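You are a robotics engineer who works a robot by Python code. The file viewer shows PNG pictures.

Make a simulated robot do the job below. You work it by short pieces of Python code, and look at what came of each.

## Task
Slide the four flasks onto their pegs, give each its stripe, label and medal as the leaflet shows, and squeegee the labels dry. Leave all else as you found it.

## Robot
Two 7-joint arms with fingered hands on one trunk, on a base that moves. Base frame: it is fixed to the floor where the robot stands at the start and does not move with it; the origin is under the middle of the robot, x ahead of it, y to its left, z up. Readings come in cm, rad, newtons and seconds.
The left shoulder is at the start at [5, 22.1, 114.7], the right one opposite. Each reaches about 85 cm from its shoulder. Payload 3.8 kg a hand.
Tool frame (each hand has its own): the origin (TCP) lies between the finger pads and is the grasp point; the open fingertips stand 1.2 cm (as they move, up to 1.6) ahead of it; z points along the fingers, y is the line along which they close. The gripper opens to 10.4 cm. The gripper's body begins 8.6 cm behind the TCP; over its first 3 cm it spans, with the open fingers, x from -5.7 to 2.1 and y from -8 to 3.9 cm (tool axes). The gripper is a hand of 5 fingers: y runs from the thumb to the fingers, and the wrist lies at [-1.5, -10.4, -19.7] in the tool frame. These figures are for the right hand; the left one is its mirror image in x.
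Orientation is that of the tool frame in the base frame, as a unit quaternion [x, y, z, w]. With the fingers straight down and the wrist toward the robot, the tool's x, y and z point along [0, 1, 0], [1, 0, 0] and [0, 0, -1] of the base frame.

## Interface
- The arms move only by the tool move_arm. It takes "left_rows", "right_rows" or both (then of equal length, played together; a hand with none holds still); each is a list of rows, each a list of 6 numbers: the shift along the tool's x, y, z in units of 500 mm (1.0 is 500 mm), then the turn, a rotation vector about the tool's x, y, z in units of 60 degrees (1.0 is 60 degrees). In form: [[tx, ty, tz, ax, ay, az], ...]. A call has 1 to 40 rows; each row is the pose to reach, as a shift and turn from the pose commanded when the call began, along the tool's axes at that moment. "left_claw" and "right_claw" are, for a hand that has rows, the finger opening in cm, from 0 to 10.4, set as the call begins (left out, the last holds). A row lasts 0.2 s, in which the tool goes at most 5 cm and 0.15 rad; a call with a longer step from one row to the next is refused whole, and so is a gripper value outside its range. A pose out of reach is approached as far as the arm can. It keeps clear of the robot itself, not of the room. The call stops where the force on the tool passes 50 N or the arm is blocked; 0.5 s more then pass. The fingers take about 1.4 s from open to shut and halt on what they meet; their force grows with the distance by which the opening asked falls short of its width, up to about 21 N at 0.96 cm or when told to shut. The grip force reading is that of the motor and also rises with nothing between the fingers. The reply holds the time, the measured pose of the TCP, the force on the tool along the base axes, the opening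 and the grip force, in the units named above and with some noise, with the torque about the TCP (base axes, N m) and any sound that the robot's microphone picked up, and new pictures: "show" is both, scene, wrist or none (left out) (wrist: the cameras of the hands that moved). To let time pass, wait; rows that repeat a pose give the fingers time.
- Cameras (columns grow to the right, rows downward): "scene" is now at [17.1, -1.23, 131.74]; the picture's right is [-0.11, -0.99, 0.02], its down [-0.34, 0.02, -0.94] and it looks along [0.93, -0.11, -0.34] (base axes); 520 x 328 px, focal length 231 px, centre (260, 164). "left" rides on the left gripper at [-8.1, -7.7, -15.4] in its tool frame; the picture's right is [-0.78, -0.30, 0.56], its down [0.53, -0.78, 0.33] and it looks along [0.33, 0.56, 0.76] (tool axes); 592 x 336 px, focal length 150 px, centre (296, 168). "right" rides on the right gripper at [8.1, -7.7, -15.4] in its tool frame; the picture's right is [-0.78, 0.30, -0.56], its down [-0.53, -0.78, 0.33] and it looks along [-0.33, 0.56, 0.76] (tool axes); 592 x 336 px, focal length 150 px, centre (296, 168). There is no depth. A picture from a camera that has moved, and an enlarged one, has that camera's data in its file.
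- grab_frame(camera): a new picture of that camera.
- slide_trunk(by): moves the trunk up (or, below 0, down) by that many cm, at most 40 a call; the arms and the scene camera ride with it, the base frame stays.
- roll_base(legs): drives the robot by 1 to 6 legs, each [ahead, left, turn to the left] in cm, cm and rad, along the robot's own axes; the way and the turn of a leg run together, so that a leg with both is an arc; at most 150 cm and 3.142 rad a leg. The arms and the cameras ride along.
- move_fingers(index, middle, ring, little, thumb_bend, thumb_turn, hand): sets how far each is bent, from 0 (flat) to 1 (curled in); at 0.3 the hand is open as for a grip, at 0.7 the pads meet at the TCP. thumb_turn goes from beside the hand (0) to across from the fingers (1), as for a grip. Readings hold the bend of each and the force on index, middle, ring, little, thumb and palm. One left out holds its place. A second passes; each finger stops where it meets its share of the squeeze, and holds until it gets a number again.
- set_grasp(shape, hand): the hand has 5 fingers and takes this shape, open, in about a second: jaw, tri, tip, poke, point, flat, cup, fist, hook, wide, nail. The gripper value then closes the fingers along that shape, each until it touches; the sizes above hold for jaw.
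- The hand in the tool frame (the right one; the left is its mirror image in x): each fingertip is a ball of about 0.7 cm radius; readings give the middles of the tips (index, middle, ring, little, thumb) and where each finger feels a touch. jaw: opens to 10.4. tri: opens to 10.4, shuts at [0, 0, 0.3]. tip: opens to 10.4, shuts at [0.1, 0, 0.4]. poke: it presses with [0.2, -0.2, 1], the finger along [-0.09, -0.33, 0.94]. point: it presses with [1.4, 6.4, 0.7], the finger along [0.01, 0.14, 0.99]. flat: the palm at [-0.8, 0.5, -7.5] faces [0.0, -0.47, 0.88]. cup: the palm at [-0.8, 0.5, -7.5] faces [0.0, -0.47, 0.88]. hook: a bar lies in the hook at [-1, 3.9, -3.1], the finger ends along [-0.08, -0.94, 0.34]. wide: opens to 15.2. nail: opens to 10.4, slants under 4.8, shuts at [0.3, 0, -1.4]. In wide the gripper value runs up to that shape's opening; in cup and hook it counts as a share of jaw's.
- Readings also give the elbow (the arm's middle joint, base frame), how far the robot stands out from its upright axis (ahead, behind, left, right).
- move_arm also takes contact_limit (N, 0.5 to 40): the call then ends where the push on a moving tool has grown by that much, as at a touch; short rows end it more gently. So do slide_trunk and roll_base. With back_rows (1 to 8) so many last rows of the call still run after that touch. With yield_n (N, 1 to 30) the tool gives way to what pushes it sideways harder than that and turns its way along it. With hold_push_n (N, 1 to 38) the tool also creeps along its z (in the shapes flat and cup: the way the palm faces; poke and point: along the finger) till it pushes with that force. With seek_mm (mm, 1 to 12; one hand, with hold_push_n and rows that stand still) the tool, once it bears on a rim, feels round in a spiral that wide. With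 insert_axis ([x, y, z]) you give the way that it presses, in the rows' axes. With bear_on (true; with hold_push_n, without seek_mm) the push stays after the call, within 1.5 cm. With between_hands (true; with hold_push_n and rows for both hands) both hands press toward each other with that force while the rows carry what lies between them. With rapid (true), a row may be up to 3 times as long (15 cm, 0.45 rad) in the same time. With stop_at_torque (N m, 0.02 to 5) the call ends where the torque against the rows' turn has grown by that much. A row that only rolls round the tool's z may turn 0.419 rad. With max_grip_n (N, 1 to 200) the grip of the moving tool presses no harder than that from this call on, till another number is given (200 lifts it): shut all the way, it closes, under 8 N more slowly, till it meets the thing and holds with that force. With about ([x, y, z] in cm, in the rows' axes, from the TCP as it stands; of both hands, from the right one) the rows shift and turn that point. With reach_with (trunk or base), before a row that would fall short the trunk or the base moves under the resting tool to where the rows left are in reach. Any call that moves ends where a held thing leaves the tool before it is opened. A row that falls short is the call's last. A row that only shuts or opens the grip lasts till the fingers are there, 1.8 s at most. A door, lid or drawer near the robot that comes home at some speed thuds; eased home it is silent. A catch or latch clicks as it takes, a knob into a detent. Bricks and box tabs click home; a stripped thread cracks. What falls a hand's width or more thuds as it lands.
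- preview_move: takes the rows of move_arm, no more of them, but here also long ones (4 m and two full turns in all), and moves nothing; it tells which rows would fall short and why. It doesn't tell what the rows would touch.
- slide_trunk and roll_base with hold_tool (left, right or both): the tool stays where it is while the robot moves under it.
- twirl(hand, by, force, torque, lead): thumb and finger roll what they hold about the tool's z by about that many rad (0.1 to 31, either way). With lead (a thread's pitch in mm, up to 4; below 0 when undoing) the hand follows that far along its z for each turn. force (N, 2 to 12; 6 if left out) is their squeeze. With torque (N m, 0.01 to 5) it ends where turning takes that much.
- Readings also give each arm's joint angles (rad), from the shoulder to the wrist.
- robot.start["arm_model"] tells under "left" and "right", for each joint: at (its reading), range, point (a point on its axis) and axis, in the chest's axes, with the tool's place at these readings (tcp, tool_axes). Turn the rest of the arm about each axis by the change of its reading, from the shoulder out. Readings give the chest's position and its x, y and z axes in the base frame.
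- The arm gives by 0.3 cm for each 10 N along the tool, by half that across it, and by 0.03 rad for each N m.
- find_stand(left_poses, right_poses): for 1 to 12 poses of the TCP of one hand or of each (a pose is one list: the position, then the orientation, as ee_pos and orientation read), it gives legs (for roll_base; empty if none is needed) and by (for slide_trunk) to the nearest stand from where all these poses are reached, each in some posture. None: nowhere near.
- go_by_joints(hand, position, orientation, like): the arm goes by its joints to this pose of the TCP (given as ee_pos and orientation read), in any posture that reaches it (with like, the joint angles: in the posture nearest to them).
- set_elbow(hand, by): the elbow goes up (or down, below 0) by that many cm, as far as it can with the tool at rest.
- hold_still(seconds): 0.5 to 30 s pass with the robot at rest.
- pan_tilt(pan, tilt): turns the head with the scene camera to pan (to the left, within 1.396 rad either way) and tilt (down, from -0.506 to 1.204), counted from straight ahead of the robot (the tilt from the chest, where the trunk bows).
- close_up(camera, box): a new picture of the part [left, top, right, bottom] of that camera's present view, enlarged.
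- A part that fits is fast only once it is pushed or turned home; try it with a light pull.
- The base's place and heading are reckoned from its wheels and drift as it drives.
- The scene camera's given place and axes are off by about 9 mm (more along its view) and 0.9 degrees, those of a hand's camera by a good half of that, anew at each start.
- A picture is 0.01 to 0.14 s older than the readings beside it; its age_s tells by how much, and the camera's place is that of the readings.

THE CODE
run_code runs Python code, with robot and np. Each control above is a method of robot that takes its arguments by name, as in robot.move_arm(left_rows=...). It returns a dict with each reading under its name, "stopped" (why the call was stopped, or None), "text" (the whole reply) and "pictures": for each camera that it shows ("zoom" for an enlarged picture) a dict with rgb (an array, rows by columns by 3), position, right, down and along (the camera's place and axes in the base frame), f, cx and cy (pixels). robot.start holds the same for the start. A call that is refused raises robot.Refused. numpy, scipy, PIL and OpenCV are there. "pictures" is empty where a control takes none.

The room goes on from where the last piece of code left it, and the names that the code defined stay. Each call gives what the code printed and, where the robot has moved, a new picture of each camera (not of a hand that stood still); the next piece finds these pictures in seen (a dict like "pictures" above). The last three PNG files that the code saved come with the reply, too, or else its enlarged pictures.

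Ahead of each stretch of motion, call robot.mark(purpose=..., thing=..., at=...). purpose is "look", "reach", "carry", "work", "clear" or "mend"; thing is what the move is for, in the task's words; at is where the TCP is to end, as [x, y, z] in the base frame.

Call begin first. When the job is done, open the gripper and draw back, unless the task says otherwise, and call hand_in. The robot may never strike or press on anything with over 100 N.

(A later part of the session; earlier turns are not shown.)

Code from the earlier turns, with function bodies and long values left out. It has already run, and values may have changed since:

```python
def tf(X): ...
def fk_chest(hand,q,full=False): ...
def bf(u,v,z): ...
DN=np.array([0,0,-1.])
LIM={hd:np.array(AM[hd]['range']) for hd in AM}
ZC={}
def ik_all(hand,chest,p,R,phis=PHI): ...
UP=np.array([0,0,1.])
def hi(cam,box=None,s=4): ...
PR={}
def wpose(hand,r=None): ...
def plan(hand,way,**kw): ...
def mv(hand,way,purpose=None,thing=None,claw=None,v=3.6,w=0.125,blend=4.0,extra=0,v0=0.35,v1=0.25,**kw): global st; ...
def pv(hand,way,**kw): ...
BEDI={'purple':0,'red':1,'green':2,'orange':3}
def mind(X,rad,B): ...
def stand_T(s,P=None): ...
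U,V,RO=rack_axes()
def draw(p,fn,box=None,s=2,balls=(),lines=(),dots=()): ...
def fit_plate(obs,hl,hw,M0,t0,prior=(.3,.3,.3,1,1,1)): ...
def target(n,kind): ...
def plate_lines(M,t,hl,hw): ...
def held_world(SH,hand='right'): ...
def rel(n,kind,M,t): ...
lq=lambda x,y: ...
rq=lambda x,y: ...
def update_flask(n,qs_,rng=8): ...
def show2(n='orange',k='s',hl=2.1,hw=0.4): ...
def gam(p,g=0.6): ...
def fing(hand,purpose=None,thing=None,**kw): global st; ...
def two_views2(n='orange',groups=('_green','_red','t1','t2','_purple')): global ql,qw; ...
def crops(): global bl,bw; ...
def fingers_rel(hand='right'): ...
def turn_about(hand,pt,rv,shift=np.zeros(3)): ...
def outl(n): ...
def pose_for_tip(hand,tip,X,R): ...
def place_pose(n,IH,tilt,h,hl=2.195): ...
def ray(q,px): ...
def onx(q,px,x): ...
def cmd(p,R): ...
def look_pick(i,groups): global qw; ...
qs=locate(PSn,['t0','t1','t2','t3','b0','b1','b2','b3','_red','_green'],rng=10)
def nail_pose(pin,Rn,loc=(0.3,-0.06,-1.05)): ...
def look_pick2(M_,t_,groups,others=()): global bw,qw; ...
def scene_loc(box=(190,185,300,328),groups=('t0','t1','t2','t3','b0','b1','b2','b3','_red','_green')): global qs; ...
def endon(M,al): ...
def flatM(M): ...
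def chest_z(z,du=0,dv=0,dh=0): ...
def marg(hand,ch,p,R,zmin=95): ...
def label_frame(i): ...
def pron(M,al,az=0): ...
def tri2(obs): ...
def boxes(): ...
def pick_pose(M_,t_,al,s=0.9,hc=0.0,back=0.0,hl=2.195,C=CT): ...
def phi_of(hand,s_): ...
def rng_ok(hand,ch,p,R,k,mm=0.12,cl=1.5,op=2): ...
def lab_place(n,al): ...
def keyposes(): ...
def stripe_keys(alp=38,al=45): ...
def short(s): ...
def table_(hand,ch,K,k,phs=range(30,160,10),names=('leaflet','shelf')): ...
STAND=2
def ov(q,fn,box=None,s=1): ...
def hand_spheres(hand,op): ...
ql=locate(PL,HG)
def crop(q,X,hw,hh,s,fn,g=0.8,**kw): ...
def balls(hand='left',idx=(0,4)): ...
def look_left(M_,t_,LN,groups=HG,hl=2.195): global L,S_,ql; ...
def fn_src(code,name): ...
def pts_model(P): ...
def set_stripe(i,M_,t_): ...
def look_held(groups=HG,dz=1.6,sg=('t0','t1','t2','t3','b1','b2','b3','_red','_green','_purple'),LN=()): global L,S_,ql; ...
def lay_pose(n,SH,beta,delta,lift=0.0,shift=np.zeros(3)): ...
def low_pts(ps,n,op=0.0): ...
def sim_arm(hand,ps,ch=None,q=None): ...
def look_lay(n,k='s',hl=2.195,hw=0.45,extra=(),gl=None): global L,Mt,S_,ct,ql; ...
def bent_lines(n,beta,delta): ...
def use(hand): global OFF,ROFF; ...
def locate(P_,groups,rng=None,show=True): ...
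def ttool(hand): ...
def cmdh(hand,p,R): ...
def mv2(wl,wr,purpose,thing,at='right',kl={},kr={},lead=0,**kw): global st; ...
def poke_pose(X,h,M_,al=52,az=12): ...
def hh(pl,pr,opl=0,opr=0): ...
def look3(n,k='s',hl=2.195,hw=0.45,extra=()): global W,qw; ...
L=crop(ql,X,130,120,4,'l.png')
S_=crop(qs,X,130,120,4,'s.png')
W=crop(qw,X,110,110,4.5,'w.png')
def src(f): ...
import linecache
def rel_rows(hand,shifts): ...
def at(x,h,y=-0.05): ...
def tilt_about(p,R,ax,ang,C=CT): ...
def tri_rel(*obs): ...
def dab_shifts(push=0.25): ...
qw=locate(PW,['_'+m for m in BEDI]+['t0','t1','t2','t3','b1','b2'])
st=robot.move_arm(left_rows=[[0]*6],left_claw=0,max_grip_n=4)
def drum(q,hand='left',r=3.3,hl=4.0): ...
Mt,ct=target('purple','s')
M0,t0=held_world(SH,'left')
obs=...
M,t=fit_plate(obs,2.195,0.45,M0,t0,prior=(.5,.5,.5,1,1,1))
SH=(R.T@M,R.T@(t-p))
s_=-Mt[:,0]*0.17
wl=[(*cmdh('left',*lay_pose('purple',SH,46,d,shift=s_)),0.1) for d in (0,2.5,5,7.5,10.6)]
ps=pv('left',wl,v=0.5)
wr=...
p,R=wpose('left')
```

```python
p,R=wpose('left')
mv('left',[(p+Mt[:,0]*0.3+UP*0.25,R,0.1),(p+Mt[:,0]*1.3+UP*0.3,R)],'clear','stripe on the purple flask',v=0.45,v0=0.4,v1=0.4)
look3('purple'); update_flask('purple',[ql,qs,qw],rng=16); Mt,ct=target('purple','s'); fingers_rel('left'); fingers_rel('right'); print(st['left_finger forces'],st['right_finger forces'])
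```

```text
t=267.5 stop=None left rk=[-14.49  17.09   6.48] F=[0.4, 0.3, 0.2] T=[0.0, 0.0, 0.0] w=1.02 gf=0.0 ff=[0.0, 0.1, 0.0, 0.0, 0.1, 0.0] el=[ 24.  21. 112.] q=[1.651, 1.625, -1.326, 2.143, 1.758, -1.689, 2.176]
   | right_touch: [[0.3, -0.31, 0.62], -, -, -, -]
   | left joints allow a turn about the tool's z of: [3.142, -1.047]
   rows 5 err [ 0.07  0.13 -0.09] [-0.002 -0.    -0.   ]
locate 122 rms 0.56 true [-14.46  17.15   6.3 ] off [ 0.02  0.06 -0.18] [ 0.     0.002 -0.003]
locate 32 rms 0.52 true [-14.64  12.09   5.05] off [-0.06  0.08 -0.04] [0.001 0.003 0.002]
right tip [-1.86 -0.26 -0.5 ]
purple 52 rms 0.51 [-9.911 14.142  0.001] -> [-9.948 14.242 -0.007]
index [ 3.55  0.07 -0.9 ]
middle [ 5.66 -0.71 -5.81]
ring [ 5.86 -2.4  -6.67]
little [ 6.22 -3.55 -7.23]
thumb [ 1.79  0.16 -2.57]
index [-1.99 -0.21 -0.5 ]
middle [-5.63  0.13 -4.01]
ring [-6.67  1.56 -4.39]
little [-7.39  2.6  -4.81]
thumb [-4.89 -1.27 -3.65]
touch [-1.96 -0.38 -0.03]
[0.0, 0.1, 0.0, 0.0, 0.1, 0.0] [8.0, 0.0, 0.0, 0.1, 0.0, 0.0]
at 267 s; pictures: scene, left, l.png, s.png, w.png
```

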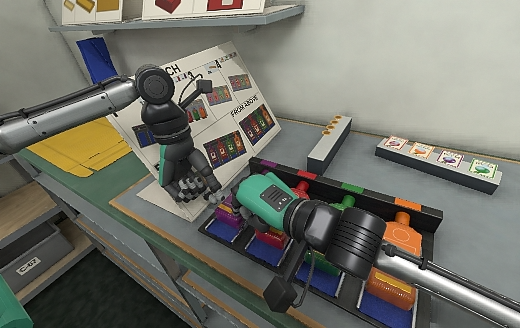

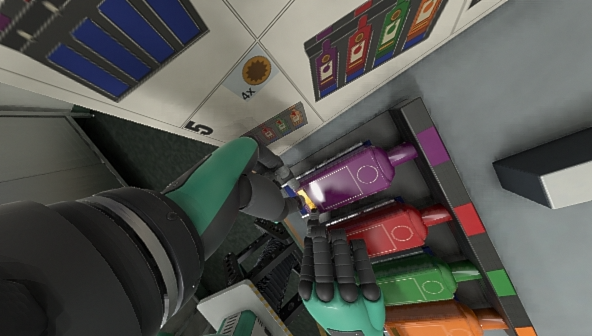

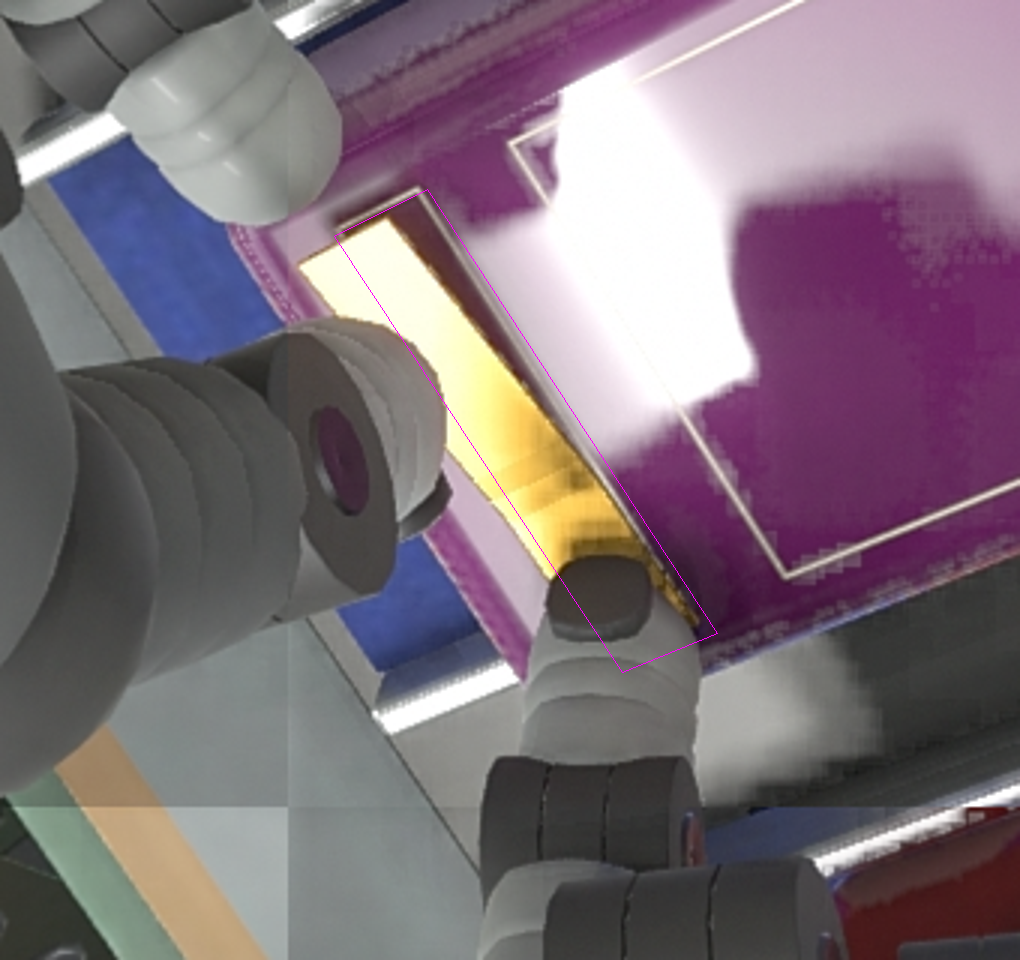

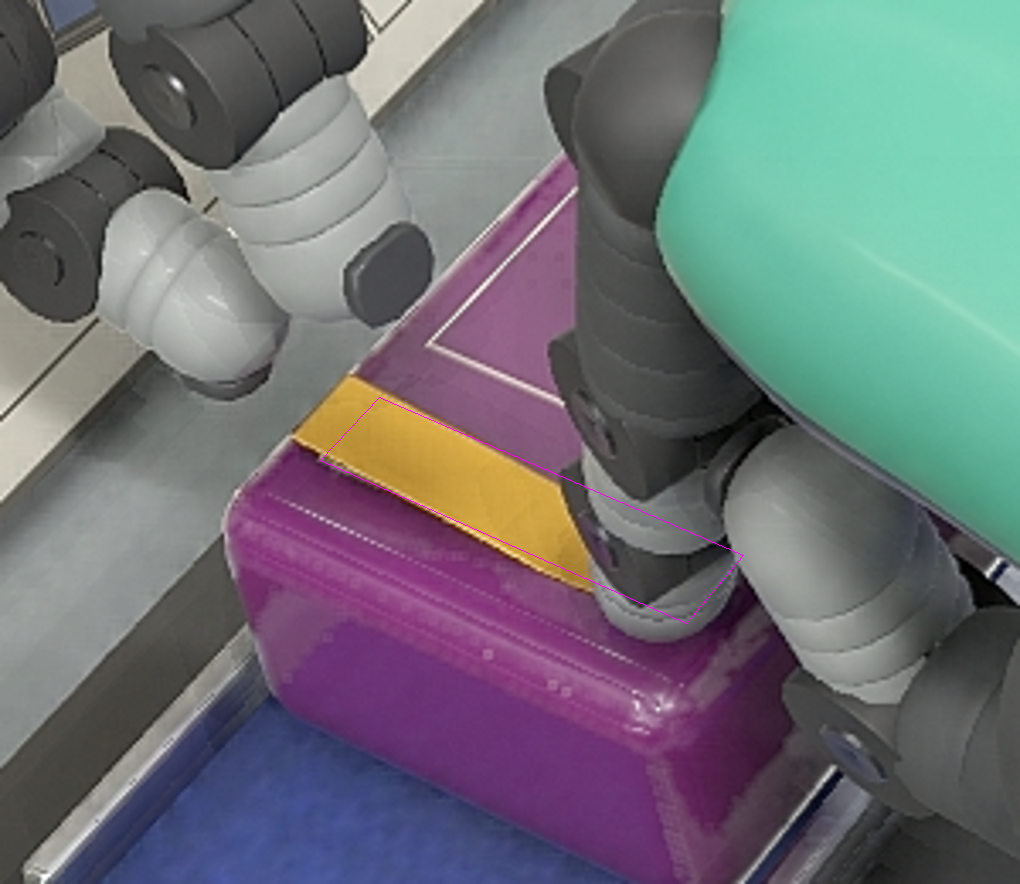

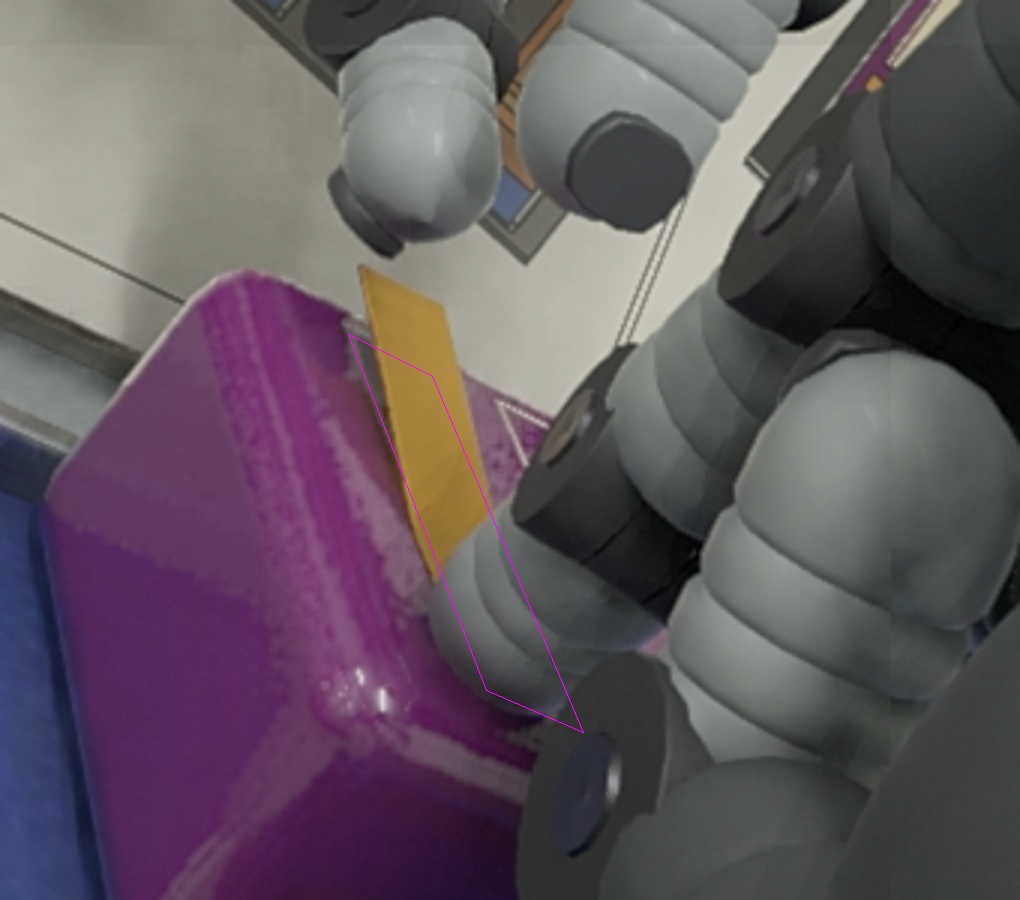

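```python
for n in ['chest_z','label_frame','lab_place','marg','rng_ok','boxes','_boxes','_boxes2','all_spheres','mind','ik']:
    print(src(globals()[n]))
print(LIM['left'].round(2).tolist(),LIM['right'].round(2).tolist())
for z in (118,112,107,102,97,93):
    ch=chest_z(z); print(z,tf(ch[0]+ch[1]@ZC['left']['S']).round(1),np.degrees(np.arcsin(-ch[1][2,0])).round(1))
QL=dict(hi('scene',[365,120,515,205],6),stand=STAND)
for k in ('position','right','down','along'): QL[k]=qs[k]
draw(gam(QL,0.9),'a.png',None,1.3,lines=[plate_lines(*label_frame(i),2.885,2.085) for i in range(4)])
```

```text
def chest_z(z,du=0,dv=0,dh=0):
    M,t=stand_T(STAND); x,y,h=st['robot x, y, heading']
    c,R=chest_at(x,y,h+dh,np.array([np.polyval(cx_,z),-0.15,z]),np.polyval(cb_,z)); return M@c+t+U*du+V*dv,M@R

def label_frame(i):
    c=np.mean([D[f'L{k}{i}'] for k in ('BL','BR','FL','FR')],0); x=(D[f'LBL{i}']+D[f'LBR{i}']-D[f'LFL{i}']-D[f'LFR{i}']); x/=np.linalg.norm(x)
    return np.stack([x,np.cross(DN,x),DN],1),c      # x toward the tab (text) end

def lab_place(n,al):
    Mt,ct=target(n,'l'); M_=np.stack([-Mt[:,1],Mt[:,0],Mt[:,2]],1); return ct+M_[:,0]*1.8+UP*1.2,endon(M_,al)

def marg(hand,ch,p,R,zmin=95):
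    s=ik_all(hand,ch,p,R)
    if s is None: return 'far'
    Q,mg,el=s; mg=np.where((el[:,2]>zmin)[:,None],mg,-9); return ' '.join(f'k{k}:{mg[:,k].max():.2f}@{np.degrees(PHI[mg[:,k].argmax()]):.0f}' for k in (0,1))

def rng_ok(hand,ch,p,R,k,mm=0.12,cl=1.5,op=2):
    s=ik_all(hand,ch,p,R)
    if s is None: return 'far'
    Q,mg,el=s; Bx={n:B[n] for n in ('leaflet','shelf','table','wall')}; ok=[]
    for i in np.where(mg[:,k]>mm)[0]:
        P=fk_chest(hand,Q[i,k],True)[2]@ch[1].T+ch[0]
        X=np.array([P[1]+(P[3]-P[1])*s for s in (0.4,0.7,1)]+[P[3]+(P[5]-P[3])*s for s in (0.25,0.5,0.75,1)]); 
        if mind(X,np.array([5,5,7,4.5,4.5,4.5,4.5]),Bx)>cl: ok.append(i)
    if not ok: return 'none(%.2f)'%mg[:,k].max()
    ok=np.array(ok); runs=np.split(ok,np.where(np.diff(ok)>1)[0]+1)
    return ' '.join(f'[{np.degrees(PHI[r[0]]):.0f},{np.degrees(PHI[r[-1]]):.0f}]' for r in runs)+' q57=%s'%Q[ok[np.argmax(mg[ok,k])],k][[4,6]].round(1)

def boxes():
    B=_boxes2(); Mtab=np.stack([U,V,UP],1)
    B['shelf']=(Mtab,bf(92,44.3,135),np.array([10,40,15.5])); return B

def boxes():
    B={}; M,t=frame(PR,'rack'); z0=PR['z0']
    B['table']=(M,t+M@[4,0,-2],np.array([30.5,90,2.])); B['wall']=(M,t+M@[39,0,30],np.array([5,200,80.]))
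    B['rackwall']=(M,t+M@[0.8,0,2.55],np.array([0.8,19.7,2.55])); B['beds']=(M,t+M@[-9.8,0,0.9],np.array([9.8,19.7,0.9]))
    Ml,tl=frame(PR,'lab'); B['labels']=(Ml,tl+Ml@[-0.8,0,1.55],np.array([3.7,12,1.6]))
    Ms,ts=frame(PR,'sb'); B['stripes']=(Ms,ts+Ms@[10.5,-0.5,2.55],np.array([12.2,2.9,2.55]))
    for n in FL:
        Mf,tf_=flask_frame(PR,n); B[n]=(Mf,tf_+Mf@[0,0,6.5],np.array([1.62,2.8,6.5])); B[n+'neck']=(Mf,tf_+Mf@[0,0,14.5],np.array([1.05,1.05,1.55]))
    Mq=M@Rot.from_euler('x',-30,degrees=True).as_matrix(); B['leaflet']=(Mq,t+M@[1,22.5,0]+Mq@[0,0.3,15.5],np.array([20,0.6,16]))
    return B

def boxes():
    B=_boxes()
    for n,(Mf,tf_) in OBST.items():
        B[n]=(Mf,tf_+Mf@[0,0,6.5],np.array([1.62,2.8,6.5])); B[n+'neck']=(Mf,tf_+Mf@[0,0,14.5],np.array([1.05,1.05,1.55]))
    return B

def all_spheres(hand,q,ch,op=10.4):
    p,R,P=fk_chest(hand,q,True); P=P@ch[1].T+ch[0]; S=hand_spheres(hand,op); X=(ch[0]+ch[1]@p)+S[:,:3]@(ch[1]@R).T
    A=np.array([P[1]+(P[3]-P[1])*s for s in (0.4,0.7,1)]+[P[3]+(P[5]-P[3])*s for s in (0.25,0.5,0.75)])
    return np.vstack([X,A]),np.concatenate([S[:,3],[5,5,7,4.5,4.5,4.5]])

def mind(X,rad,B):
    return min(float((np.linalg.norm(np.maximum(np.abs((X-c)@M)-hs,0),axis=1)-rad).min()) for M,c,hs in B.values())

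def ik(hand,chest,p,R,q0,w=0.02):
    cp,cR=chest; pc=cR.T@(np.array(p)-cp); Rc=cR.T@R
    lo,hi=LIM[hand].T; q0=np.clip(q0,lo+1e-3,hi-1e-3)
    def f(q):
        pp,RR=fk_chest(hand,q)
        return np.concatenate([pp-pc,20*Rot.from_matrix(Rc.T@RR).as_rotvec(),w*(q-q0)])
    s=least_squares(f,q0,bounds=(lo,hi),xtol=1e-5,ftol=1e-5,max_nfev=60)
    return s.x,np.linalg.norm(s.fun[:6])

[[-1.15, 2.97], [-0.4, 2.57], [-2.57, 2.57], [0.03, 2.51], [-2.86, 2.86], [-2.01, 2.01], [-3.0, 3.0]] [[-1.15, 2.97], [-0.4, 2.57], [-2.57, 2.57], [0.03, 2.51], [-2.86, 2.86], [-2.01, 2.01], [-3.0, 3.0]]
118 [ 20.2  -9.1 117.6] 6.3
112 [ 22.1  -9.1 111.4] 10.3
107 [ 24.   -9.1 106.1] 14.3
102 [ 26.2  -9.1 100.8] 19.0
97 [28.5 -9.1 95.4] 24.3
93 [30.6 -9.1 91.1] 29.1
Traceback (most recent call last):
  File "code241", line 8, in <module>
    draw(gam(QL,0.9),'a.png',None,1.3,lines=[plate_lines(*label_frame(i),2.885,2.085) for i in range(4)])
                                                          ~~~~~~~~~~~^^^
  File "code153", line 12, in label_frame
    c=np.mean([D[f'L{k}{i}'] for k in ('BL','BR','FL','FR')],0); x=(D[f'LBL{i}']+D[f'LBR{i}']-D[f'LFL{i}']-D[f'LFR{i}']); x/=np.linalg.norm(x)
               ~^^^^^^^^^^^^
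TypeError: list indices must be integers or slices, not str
at 267 s; pictures: 3131_zoom.png, 3132_zoom.png, 3133_zoom.png
```

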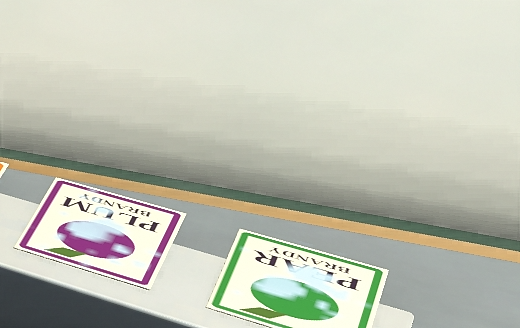

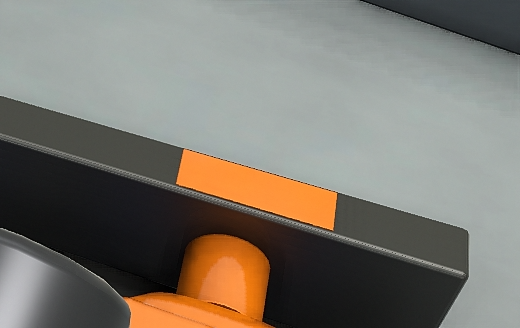

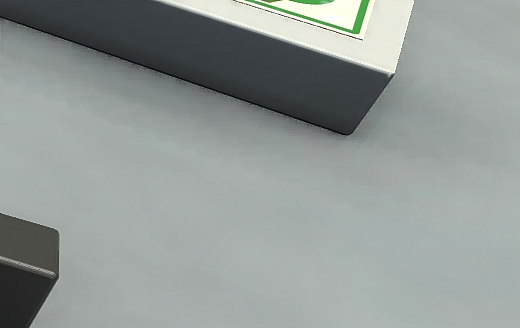

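```python
def label_frame(i):
    D=pts_model(PR)
    c=np.mean([D[f'L{k}{i}'] for k in ('BL','BR','FL','FR')],0); x=(D[f'LBL{i}']+D[f'LBR{i}']-D[f'LFL{i}']-D[f'LFR{i}']); x/=np.linalg.norm(x)
    return np.stack([x,np.cross(DN,x),DN],1),c
print([tf(label_frame(i)[1]).round(2).tolist() for i in range(4)],label_frame(0)[0]@np.eye(3))
draw(gam(QL,0.9),'a.png',None,1.4,lines=[plate_lines(*label_frame(i),2.885,2.085) for i in range(4)])
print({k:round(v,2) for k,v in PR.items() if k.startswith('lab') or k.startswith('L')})
print(fn_src('code25','pts_model'))
```

```text
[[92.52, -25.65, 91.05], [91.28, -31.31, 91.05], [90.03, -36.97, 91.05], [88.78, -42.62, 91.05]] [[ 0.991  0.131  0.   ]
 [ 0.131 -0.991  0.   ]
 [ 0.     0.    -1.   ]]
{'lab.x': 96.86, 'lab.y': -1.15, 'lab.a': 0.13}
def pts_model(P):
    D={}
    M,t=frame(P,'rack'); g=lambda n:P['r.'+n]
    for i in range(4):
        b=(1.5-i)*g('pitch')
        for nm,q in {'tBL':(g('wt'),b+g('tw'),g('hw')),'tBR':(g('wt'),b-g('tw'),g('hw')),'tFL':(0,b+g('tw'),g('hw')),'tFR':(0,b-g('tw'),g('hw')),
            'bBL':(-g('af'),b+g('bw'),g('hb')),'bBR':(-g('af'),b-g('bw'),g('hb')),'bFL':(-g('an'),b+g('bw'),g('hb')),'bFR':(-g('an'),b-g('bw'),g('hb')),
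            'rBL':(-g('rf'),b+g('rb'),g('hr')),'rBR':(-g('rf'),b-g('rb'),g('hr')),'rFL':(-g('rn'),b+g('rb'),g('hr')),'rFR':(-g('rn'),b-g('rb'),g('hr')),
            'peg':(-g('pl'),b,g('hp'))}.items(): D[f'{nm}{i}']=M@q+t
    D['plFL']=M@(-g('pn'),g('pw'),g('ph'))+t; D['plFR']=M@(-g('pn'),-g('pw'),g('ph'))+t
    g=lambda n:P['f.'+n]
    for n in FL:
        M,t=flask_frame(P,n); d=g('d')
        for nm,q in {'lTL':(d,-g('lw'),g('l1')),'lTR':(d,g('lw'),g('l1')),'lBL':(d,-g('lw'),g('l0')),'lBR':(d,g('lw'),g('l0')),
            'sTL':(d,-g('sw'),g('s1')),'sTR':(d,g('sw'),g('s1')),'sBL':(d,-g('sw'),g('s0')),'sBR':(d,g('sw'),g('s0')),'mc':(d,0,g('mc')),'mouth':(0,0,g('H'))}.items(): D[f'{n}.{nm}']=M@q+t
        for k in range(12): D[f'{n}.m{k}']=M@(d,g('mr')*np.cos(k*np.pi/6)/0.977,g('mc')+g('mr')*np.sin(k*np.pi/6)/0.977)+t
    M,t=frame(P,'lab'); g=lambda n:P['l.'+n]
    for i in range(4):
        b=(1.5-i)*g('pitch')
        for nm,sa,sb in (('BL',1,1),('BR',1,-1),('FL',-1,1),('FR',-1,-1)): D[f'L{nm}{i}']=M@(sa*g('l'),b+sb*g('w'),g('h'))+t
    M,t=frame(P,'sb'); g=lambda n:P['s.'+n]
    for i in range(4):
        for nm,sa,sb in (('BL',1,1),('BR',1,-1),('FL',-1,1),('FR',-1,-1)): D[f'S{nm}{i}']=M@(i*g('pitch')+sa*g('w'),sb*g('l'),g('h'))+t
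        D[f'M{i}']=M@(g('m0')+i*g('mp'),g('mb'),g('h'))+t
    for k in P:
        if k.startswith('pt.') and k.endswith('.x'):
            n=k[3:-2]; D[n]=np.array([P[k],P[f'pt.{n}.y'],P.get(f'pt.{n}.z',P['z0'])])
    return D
at 267 s; pictures: a.png
```

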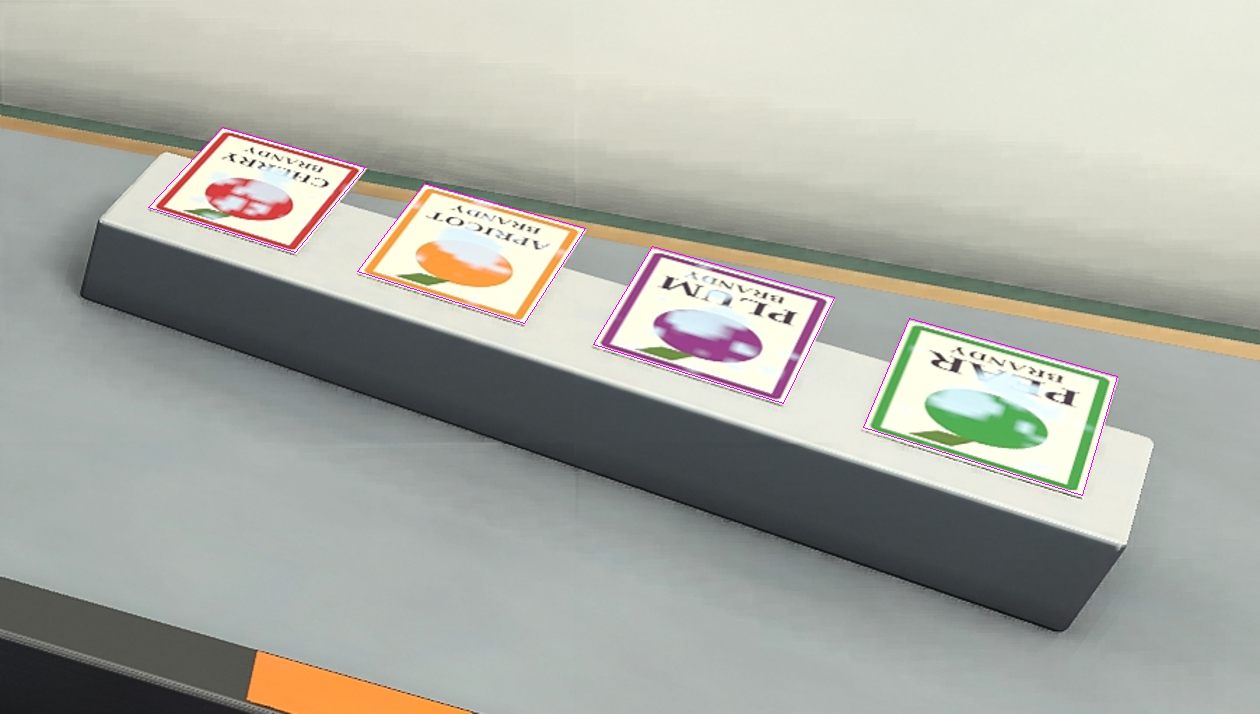

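```python
B=boxes()
LABN={0:'red',1:'orange',2:'purple',3:'green'}
def lab_pick(i,al=75): M_,c=label_frame(i); return c+M_[:,0]*1.9+UP*0.6,endon(M_,al)
def lab_lay(n,al=52): Mt_,c=target(n,'l'); M_=np.stack([-Mt_[:,1],Mt_[:,0],Mt_[:,2]],1); return c+M_[:,0]*2.0+UP*1.4,endon(M_,al)
def lab_pin(n,az=12,al=50): Mt_,c=target(n,'l'); return poke_pose(c+Mt_[:,1]*2.1,0,Mt_,al=al,az=az)
PH=np.radians(np.arange(-20,160,5))
def best(hand,ch,p,R,k=0,names=('leaflet','shelf','table','wall'),cl=1.5):
    s=ik_all(hand,ch,p,R,PH)
    if s is None: return -1,0,None
    Q,mg,el=s; Bx={n:B[n] for n in names}; o=np.argsort(-mg[:,k])
    for i in o:
        if mg[i,k]<-0.2: break
        P=fk_chest(hand,Q[i,k],True)[2]@ch[1].T+ch[0]
        X=np.array([P[1]+(P[3]-P[1])*s for s in (0.4,0.7,1)]+[P[3]+(P[5]-P[3])*s for s in (0.25,0.5,0.75,1)])
        if mind(X,np.array([5,5,7,4.5,4.5,4.5,3.5]),Bx)>cl: return mg[i,k],np.degrees(PH[i]),Q[i,k]
    return -0.5,0,None
for dh in (0,-0.175):
  for dv in (0,-8,-14,-20):
    for z in (107,102,97):
        ch=chest_z(z,0,dv,dh)
        f=lambda r:f'{r[0]:5.2f}@{r[1]:3.0f}'
        print(dh,dv,z,'pick',*[f(best('left',ch,*lab_pick(i))) for i in range(4)],'| lay',*[f(best('left',ch,*lab_lay(n))) for n in BEDI],'| pin',*[f(best('right',ch,*lab_pin(n))) for n in BEDI])
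```

```text
0 0 107 pick -1.00@  0 -1.00@  0 -1.00@  0 -1.00@  0 | lay  0.19@ 80  0.17@100  0.26@120  0.45@115 | pin  0.57@ 95  0.55@115  0.37@ 85  0.31@ 75
0 0 102 pick -1.00@  0 -1.00@  0 -1.00@  0 -1.00@  0 | lay  0.10@ 80  0.18@100  0.27@115  0.45@130 | pin  0.58@105  0.47@115  0.28@100  0.22@ 85
0 0 97 pick -1.00@  0 -1.00@  0 -1.00@  0 -1.00@  0 | lay -0.04@ 65  0.19@105  0.25@130  0.35@135 | pin  0.58@120  0.41@120  0.22@100  0.15@100
0 -8 107 pick -1.00@  0 -1.00@  0 -1.00@  0 -1.00@  0 | lay  0.11@ 70  0.18@ 90  0.18@100  0.28@120 | pin  0.30@ 95  0.62@ 95  0.51@110  0.36@ 85
0 -8 102 pick -1.00@  0 -1.00@  0 -1.00@  0 -1.00@  0 | lay  0.03@ 65  0.13@ 80  0.18@100  0.29@115 | pin  0.30@105  0.62@105  0.43@110  0.28@100
0 -8 97 pick -1.00@  0 -1.00@  0 -1.00@  0 -1.00@  0 | lay -0.11@ 50 -0.01@ 70  0.21@110  0.31@130 | pin  0.31@120  0.63@120  0.37@115  0.21@100
0 -14 107 pick -1.00@  0 -1.00@  0 -1.00@  0 -1.00@  0 | lay  0.13@ 70  0.16@ 75  0.16@ 95  0.20@120 | pin  0.07@ 95  0.41@ 95  0.65@100  0.45@100
0 -14 102 pick -1.00@  0 -1.00@  0 -1.00@  0 -1.00@  0 | lay  0.01@ 60 -0.00@ 65  0.17@ 90  0.21@115 | pin  0.08@105  0.42@105  0.57@100  0.37@100
0 -14 97 pick -1.00@  0 -1.00@  0 -1.00@  0 -1.00@  0 | lay -0.14@ 45 -0.08@ 55  0.08@ 85  0.24@120 | pin  0.09@120  0.42@120  0.52@105  0.31@105
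0 -20 107 pick -1.00@  0 -1.00@  0 -1.00@  0 -1.00@  0 | lay  0.05@ 65  0.13@ 70  0.19@ 80  0.17@100 | pin -0.50@  0  0.20@ 95  0.54@ 95  0.58@ 80
0 -20 102 pick -1.00@  0 -1.00@  0 -1.00@  0 -1.00@  0 | lay -0.03@ 55 -0.02@ 60  0.10@ 75  0.17@100 | pin -0.19@110  0.21@105  0.54@105  0.49@120
0 -20 97 pick -1.00@  0 -1.00@  0  0.42@100  0.50@100 | lay -0.12@ 45 -0.15@ 50 -0.01@ 65  0.16@100 | pin -0.17@125  0.21@120  0.54@120  0.44@125
-0.175 0 107 pick -1.00@  0 -1.00@  0 -1.00@  0 -1.00@  0 | lay  0.08@ 70  0.04@ 80  0.12@100  0.30@120 | pin  0.34@ 95  0.65@ 95  0.54@115  0.47@ 85
-0.175 0 102 pick -1.00@  0 -1.00@  0 -1.00@  0 -1.00@  0 | lay  0.02@ 65  0.06@ 80  0.13@115  0.31@115 | pin  0.34@105  0.64@100  0.45@110  0.37@ 90
-0.175 0 97 pick  0.46@100  0.42@100 -1.00@  0 -1.00@  0 | lay -0.10@ 45 -0.50@  0 -0.14@130  0.30@130 | pin  0.34@120  0.59@120  0.39@115  0.31@100
-0.175 -8 107 pick -1.00@  0  0.27@-20  0.28@ -5 -1.00@  0 | lay  0.09@ 65  0.06@ 70  0.04@ 80  0.14@120 | pin  0.05@ 95  0.38@ 95  0.68@ 80  0.53@ 95
-0.175 -8 102 pick  0.48@ 55  0.57@100  0.57@100  0.48@ 80 | lay -0.03@ 55  0.03@ 65  0.06@ 90  0.16@120 | pin  0.06@110  0.39@105  0.60@100  0.44@105
-0.175 -8 97 pick  0.57@ 95  0.58@100  0.57@105  0.56@110 | lay -0.07@ 45 -0.12@ 45  0.07@ 85  0.20@120 | pin  0.06@125  0.38@120  0.54@105  0.38@110
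-0.175 -14 107 pick -1.00@  0  0.48@ 40  0.58@100  0.58@100 | lay  0.04@ 60  0.07@ 65  0.04@ 70  0.07@ 80 | pin -0.50@  0  0.18@ 95  0.50@ 95  0.62@ 90
-0.175 -14 102 pick  0.50@ 95  0.67@100  0.69@105  0.69@110 | lay -0.01@ 55  0.02@ 60  0.05@ 70  0.08@ 95 | pin -0.19@110  0.18@105  0.51@105  0.54@115
-0.175 -14 97 pick  0.57@ 90  0.57@ 95  0.57@100  0.57@105 | lay -0.08@ 45 -0.08@ 45 -0.12@ 50  0.12@100 | pin -0.18@125  0.18@125  0.51@120  0.48@130
-0.175 -20 107 pick -1.00@  0  0.51@ 40  0.67@100  0.74@100 | lay -0.02@ 55  0.08@ 65  0.09@ 70  0.04@ 80 | pin -1.00@  0 -0.06@ 95  0.30@ 95  0.61@ 95
-0.175 -20 102 pick  0.40@ 15  0.67@ 95  0.69@100  0.69@105 | lay -0.04@ 55 -0.02@ 55 -0.01@ 60  0.06@ 80 | pin -1.00@  0 -0.05@110  0.30@105  0.62@105
-0.175 -20 97 pick  0.56@ 90  0.56@ 90  0.55@ 95  0.55@100 | lay -0.08@ 45 -0.08@ 45 -0.09@ 45  0.01@ 70 | pin -0.50@  0 -0.04@125  0.30@120  0.61@115
at 267 s; pictures: none, as the robot has not moved
```

```python
f=lambda r:f'{r[0]:5.2f}@{r[1]:3.0f}'
print('base option, z=103')
for du,dv,dh in [(0,-8,-0.175),(0,-10,-0.15),(0,-12,-0.12),(0,-6,-0.2)]:
    ch=chest_z(103,du,dv,dh); print(du,dv,dh,'pick',*[f(best('left',ch,*lab_pick(i))) for i in range(4)],'| a70',*[f(best('left',ch,*lab_pick(i,70))) for i in range(4)])
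for du,dv,dh in [(-5,0,0),(-8,0,0),(-8,-4,0),(-8,-8,0),(-10,-4,-0.09),(-12,-8,-0.175),(-12,-4,-0.175)]:
    ch=chest_z(103,du,dv,dh); print(du,dv,dh,'lay',*[f(best('left',ch,*lab_lay(n))) for n in BEDI],'| pin',*[f(best('right',ch,*lab_pin(n))) for n in BEDI])
print('trunk option')
for dv,dh in [(-4,-0.175),(-6,-0.15),(-8,-0.1)]:
    for z in (99,96): ch=chest_z(z,0,dv,dh); print(dv,dh,z,'pick',*[f(best('left',ch,*lab_pick(i))) for i in range(4)])
    for z in (114,120,126): ch=chest_z(z,0,dv,dh); print(dv,dh,z,'lay',*[f(best('left',ch,*lab_lay(n))) for n in BEDI],'| pin',*[f(best('right',ch,*lab_pin(n))) for n in BEDI])
```

```text
base option, z=103
0 -8 -0.175 pick  0.43@ 55  0.54@100  0.54@100  0.43@100 | a70 -1.00@  0 -1.00@  0 -1.00@  0 -1.00@  0
0 -10 -0.15 pick  0.31@-20  0.49@ 95  0.53@100  0.45@100 | a70 -1.00@  0 -1.00@  0 -1.00@  0 -1.00@  0
0 -12 -0.12 pick -1.00@  0  0.41@ 15  0.48@ 55  0.43@100 | a70 -1.00@  0 -1.00@  0 -1.00@  0 -1.00@  0
0 -6 -0.2 pick  0.50@ 95  0.57@ 80  0.54@100  0.39@ 95 | a70 -1.00@  0 -1.00@  0 -1.00@  0 -1.00@  0
-5 0 0 lay  0.22@ 85  0.34@105  0.43@115  0.50@125 | pin  0.55@100  0.66@ 95  0.49@100  0.42@ 80
-8 0 0 lay  0.28@ 90  0.39@105  0.44@115  0.50@125 | pin  0.53@100  0.78@ 85  0.61@ 95  0.55@ 80
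-8 -4 0 lay  0.21@ 85  0.32@100  0.41@110  0.47@120 | pin  0.39@100  0.70@100  0.66@100  0.56@ 85
-8 -8 0 lay  0.14@ 75  0.27@ 90  0.38@105  0.45@120 | pin  0.24@105  0.57@100  0.74@100  0.60@ 90
-10 -4 -0.09 lay  0.15@ 75  0.27@ 90  0.38@105  0.45@120 | pin  0.21@105  0.54@100  0.82@ 90  0.70@ 80
-12 -8 -0.175 lay -0.00@ 60  0.13@ 75  0.32@ 95  0.41@110 | pin -0.50@  0  0.22@100  0.54@ 95  0.75@ 75
-12 -4 -0.175 lay  0.04@ 65  0.24@ 85  0.35@100  0.44@115 | pin -0.00@105  0.36@100  0.65@ 90  0.83@ 70
trunk option
-4 -0.175 99 pick  0.52@ 80  0.55@100  0.48@100 -1.00@  0
-4 -0.175 96 pick  0.56@100  0.56@105  0.55@110  0.37@105
-4 -0.175 114 lay  0.15@ 70  0.07@ 80  0.10@100  0.25@100 | pin  0.18@ 80  0.49@ 85  0.76@ 80  0.65@ 40
-4 -0.175 120 lay  0.21@ 70  0.14@ 80  0.17@100  0.31@100 | pin  0.12@ 75  0.45@ 75  0.74@ 70  0.82@ 55
-4 -0.175 126 lay  0.31@ 80  0.24@100  0.27@100  0.41@ 80 | pin  0.02@ 65  0.38@ 65  0.66@ 60  0.81@ 55
-6 -0.15 99 pick  0.46@100  0.53@100  0.49@100  0.27@ 55
-6 -0.15 96 pick  0.56@100  0.56@105  0.56@110  0.40@105
-6 -0.15 114 lay  0.19@ 75  0.09@ 80  0.10@100  0.23@100 | pin  0.13@ 80  0.46@ 85  0.77@ 85  0.64@ 45
-6 -0.15 120 lay  0.25@ 70  0.16@ 80  0.17@100  0.30@100 | pin  0.08@ 75  0.42@ 75  0.72@ 75  0.81@ 55
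-6 -0.15 126 lay  0.35@ 80  0.26@ 80  0.28@100  0.40@ 80 | pin -0.05@ 65  0.35@ 65  0.63@ 65  0.83@ 55
-8 -0.1 99 pick -1.00@  0  0.37@ 55  0.34@ 55 -1.00@  0
-8 -0.1 96 pick  0.39@ 55  0.49@120  0.47@120  0.29@100
-8 -0.1 114 lay  0.25@ 75  0.14@ 80  0.13@100  0.24@100 | pin  0.12@ 80  0.46@ 85  0.76@ 80  0.62@ 65
-8 -0.1 120 lay  0.32@ 80  0.21@ 80  0.20@100  0.31@100 | pin  0.06@ 75  0.42@ 75  0.72@ 75  0.78@ 55
-8 -0.1 126 lay  0.40@ 85  0.31@ 80  0.31@100  0.40@ 80 | pin -0.09@ 65  0.34@ 65  0.65@ 65  0.84@ 55
at 267 s; pictures: none, as the robot has not moved
```

```python
PLf=dict(hi('left',[60,120,340,336],4),stand=STAND)
for k in ('position','right','down','along'): PLf[k]=ql[k]
x,y,h=st['robot x, y, heading']; M_,t_=stand_T(STAND); c0=M_@np.array([x,y,0])+t_; print(tf(c0))
def circ(c,r,z): return [c+UP*z+r*(U*np.cos(a)+V*np.sin(a)) for a in np.linspace(0,2*np.pi,40)]
draw(gam(PLf,0.55),'a.png',None,1.0,lines=[circ(c0,32,10),circ(c0,23,20),[bf(42,v,20) for v in (-80,20)]])
keys=sorted([k for k in linecache.cache if k.startswith('code')],key=lambda s:int(s[4:]))
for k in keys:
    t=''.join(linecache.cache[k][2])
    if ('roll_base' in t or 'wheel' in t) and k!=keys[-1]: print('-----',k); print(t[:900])
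```

```text
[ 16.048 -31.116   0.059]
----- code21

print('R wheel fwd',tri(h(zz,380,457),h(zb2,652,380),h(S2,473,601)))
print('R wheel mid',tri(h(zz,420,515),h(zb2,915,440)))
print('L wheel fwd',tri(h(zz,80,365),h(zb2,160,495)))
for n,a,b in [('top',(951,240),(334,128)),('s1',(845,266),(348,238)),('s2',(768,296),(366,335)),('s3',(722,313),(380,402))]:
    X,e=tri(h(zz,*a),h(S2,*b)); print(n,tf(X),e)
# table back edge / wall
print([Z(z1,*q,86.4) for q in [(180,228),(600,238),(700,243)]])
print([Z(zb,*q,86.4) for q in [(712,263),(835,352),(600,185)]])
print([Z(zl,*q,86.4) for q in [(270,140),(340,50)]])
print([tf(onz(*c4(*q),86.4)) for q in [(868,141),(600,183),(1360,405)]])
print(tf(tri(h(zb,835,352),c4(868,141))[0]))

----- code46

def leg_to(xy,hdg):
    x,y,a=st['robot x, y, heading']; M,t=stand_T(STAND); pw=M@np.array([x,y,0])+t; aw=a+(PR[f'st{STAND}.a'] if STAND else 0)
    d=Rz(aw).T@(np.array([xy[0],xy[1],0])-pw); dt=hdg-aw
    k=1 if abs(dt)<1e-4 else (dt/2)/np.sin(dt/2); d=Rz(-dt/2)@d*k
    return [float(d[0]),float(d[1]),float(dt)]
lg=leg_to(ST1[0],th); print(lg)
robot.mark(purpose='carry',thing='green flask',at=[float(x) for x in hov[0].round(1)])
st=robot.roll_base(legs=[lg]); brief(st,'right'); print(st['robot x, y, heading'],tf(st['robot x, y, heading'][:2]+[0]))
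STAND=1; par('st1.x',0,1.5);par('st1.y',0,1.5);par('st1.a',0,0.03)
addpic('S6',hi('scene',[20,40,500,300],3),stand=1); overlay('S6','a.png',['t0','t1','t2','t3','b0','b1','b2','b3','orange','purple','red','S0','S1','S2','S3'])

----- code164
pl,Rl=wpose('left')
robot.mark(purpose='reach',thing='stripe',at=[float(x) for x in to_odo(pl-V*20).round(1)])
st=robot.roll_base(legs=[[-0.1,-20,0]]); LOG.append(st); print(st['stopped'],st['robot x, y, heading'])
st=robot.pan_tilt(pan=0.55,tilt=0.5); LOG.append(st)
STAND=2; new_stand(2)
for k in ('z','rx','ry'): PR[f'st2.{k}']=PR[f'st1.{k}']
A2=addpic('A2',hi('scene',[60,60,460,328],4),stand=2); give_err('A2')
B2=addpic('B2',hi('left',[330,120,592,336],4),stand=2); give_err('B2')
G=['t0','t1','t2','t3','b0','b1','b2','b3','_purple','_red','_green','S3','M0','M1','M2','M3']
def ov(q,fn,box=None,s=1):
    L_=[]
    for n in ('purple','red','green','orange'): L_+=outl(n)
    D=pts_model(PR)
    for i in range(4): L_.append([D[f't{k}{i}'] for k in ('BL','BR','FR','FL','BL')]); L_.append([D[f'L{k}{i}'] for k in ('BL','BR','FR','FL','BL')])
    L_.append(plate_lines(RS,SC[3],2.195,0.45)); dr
at 267 s; pictures: a.png
```

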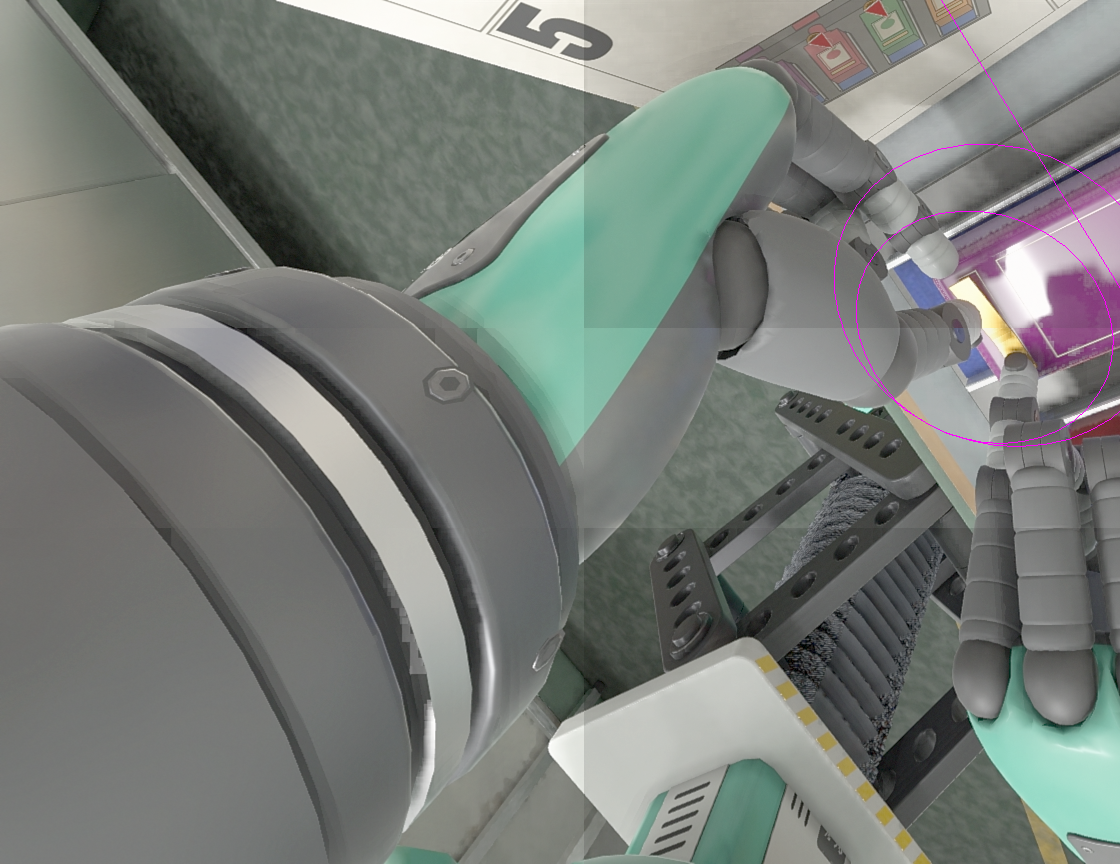

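```python
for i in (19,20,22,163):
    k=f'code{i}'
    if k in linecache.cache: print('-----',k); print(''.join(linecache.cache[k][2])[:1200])
from PIL import Image
for nm in ('zz','zb2','S2'):
    o=globals().get(nm); print(nm,type(o))
    if isinstance(o,dict) and 'rgb' in o: print(o['rgb'].shape,np.round(o['position'],1),np.round(o['along'],2)); Image.fromarray(gam(o,0.6)['rgb']).resize((o['rgb'].shape[1]*2,o['rgb'].shape[0]*2)).save(nm+'.png')
print(robot.start.keys()); print(robot.start.get('stands out'))
```

```text
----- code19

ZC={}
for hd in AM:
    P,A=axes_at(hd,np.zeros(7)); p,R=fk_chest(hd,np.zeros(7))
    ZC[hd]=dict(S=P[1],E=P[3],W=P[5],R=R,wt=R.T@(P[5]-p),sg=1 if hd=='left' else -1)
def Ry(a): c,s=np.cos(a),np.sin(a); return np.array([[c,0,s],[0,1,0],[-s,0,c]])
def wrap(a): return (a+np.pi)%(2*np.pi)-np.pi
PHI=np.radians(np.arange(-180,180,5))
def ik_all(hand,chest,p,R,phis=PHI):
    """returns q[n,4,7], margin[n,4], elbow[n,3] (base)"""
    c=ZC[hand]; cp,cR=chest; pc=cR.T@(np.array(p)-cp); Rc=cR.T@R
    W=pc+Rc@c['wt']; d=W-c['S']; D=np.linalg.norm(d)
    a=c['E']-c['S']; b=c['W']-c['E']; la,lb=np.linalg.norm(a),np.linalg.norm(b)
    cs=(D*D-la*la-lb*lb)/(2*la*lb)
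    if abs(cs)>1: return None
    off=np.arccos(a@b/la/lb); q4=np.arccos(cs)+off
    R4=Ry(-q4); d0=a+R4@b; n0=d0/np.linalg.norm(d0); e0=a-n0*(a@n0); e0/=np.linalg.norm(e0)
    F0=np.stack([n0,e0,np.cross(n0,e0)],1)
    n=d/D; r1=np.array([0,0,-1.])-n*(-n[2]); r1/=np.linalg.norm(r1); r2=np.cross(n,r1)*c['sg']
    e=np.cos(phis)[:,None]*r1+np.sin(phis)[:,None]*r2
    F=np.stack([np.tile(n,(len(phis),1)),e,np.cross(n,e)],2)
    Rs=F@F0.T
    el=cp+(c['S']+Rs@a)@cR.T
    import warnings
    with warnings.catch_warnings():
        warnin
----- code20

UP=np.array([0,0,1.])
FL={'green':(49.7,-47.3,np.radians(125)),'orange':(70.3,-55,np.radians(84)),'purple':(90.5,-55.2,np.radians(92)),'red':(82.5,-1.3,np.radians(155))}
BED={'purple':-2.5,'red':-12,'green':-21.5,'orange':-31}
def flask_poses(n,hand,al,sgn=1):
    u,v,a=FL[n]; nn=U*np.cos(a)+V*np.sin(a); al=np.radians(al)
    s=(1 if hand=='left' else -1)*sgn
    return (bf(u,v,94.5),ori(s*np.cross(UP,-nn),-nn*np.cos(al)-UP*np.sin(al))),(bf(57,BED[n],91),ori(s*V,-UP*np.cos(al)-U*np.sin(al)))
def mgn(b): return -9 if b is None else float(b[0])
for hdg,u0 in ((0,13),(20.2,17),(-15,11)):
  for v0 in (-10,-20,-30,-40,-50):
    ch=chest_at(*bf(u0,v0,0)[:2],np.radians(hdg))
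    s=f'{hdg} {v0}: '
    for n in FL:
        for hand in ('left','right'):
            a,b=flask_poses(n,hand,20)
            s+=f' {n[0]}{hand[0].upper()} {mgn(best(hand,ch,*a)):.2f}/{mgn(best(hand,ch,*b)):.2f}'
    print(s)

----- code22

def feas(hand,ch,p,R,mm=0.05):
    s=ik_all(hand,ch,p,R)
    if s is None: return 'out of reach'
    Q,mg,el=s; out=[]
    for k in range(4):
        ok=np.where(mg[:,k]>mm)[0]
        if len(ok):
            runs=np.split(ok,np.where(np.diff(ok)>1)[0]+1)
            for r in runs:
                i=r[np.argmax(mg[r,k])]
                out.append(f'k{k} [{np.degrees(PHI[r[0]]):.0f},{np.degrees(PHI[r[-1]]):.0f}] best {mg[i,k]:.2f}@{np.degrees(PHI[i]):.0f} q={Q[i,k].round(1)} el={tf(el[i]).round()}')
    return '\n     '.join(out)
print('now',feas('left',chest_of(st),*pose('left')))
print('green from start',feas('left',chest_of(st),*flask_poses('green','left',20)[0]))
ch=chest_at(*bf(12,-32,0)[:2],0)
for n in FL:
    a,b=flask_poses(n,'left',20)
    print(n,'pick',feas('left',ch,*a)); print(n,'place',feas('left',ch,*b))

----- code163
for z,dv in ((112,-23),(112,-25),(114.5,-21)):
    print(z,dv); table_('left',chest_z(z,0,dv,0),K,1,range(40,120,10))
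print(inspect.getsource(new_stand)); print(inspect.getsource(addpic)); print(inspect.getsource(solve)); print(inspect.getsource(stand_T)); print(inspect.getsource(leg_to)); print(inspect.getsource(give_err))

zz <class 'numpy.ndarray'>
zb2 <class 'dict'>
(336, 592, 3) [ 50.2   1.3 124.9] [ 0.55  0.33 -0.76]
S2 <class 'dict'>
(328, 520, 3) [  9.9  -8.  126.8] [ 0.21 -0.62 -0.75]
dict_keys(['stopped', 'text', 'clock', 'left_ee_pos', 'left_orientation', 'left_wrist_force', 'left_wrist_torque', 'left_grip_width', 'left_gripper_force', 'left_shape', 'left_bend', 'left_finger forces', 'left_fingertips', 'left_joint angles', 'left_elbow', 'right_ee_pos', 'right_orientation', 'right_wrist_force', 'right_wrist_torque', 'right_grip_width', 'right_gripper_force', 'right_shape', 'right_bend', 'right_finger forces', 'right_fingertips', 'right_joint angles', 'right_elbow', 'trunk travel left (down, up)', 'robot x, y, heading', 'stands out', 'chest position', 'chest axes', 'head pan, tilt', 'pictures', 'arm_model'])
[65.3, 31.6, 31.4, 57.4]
at 267 s; pictures: zb2.png, S2.png
```

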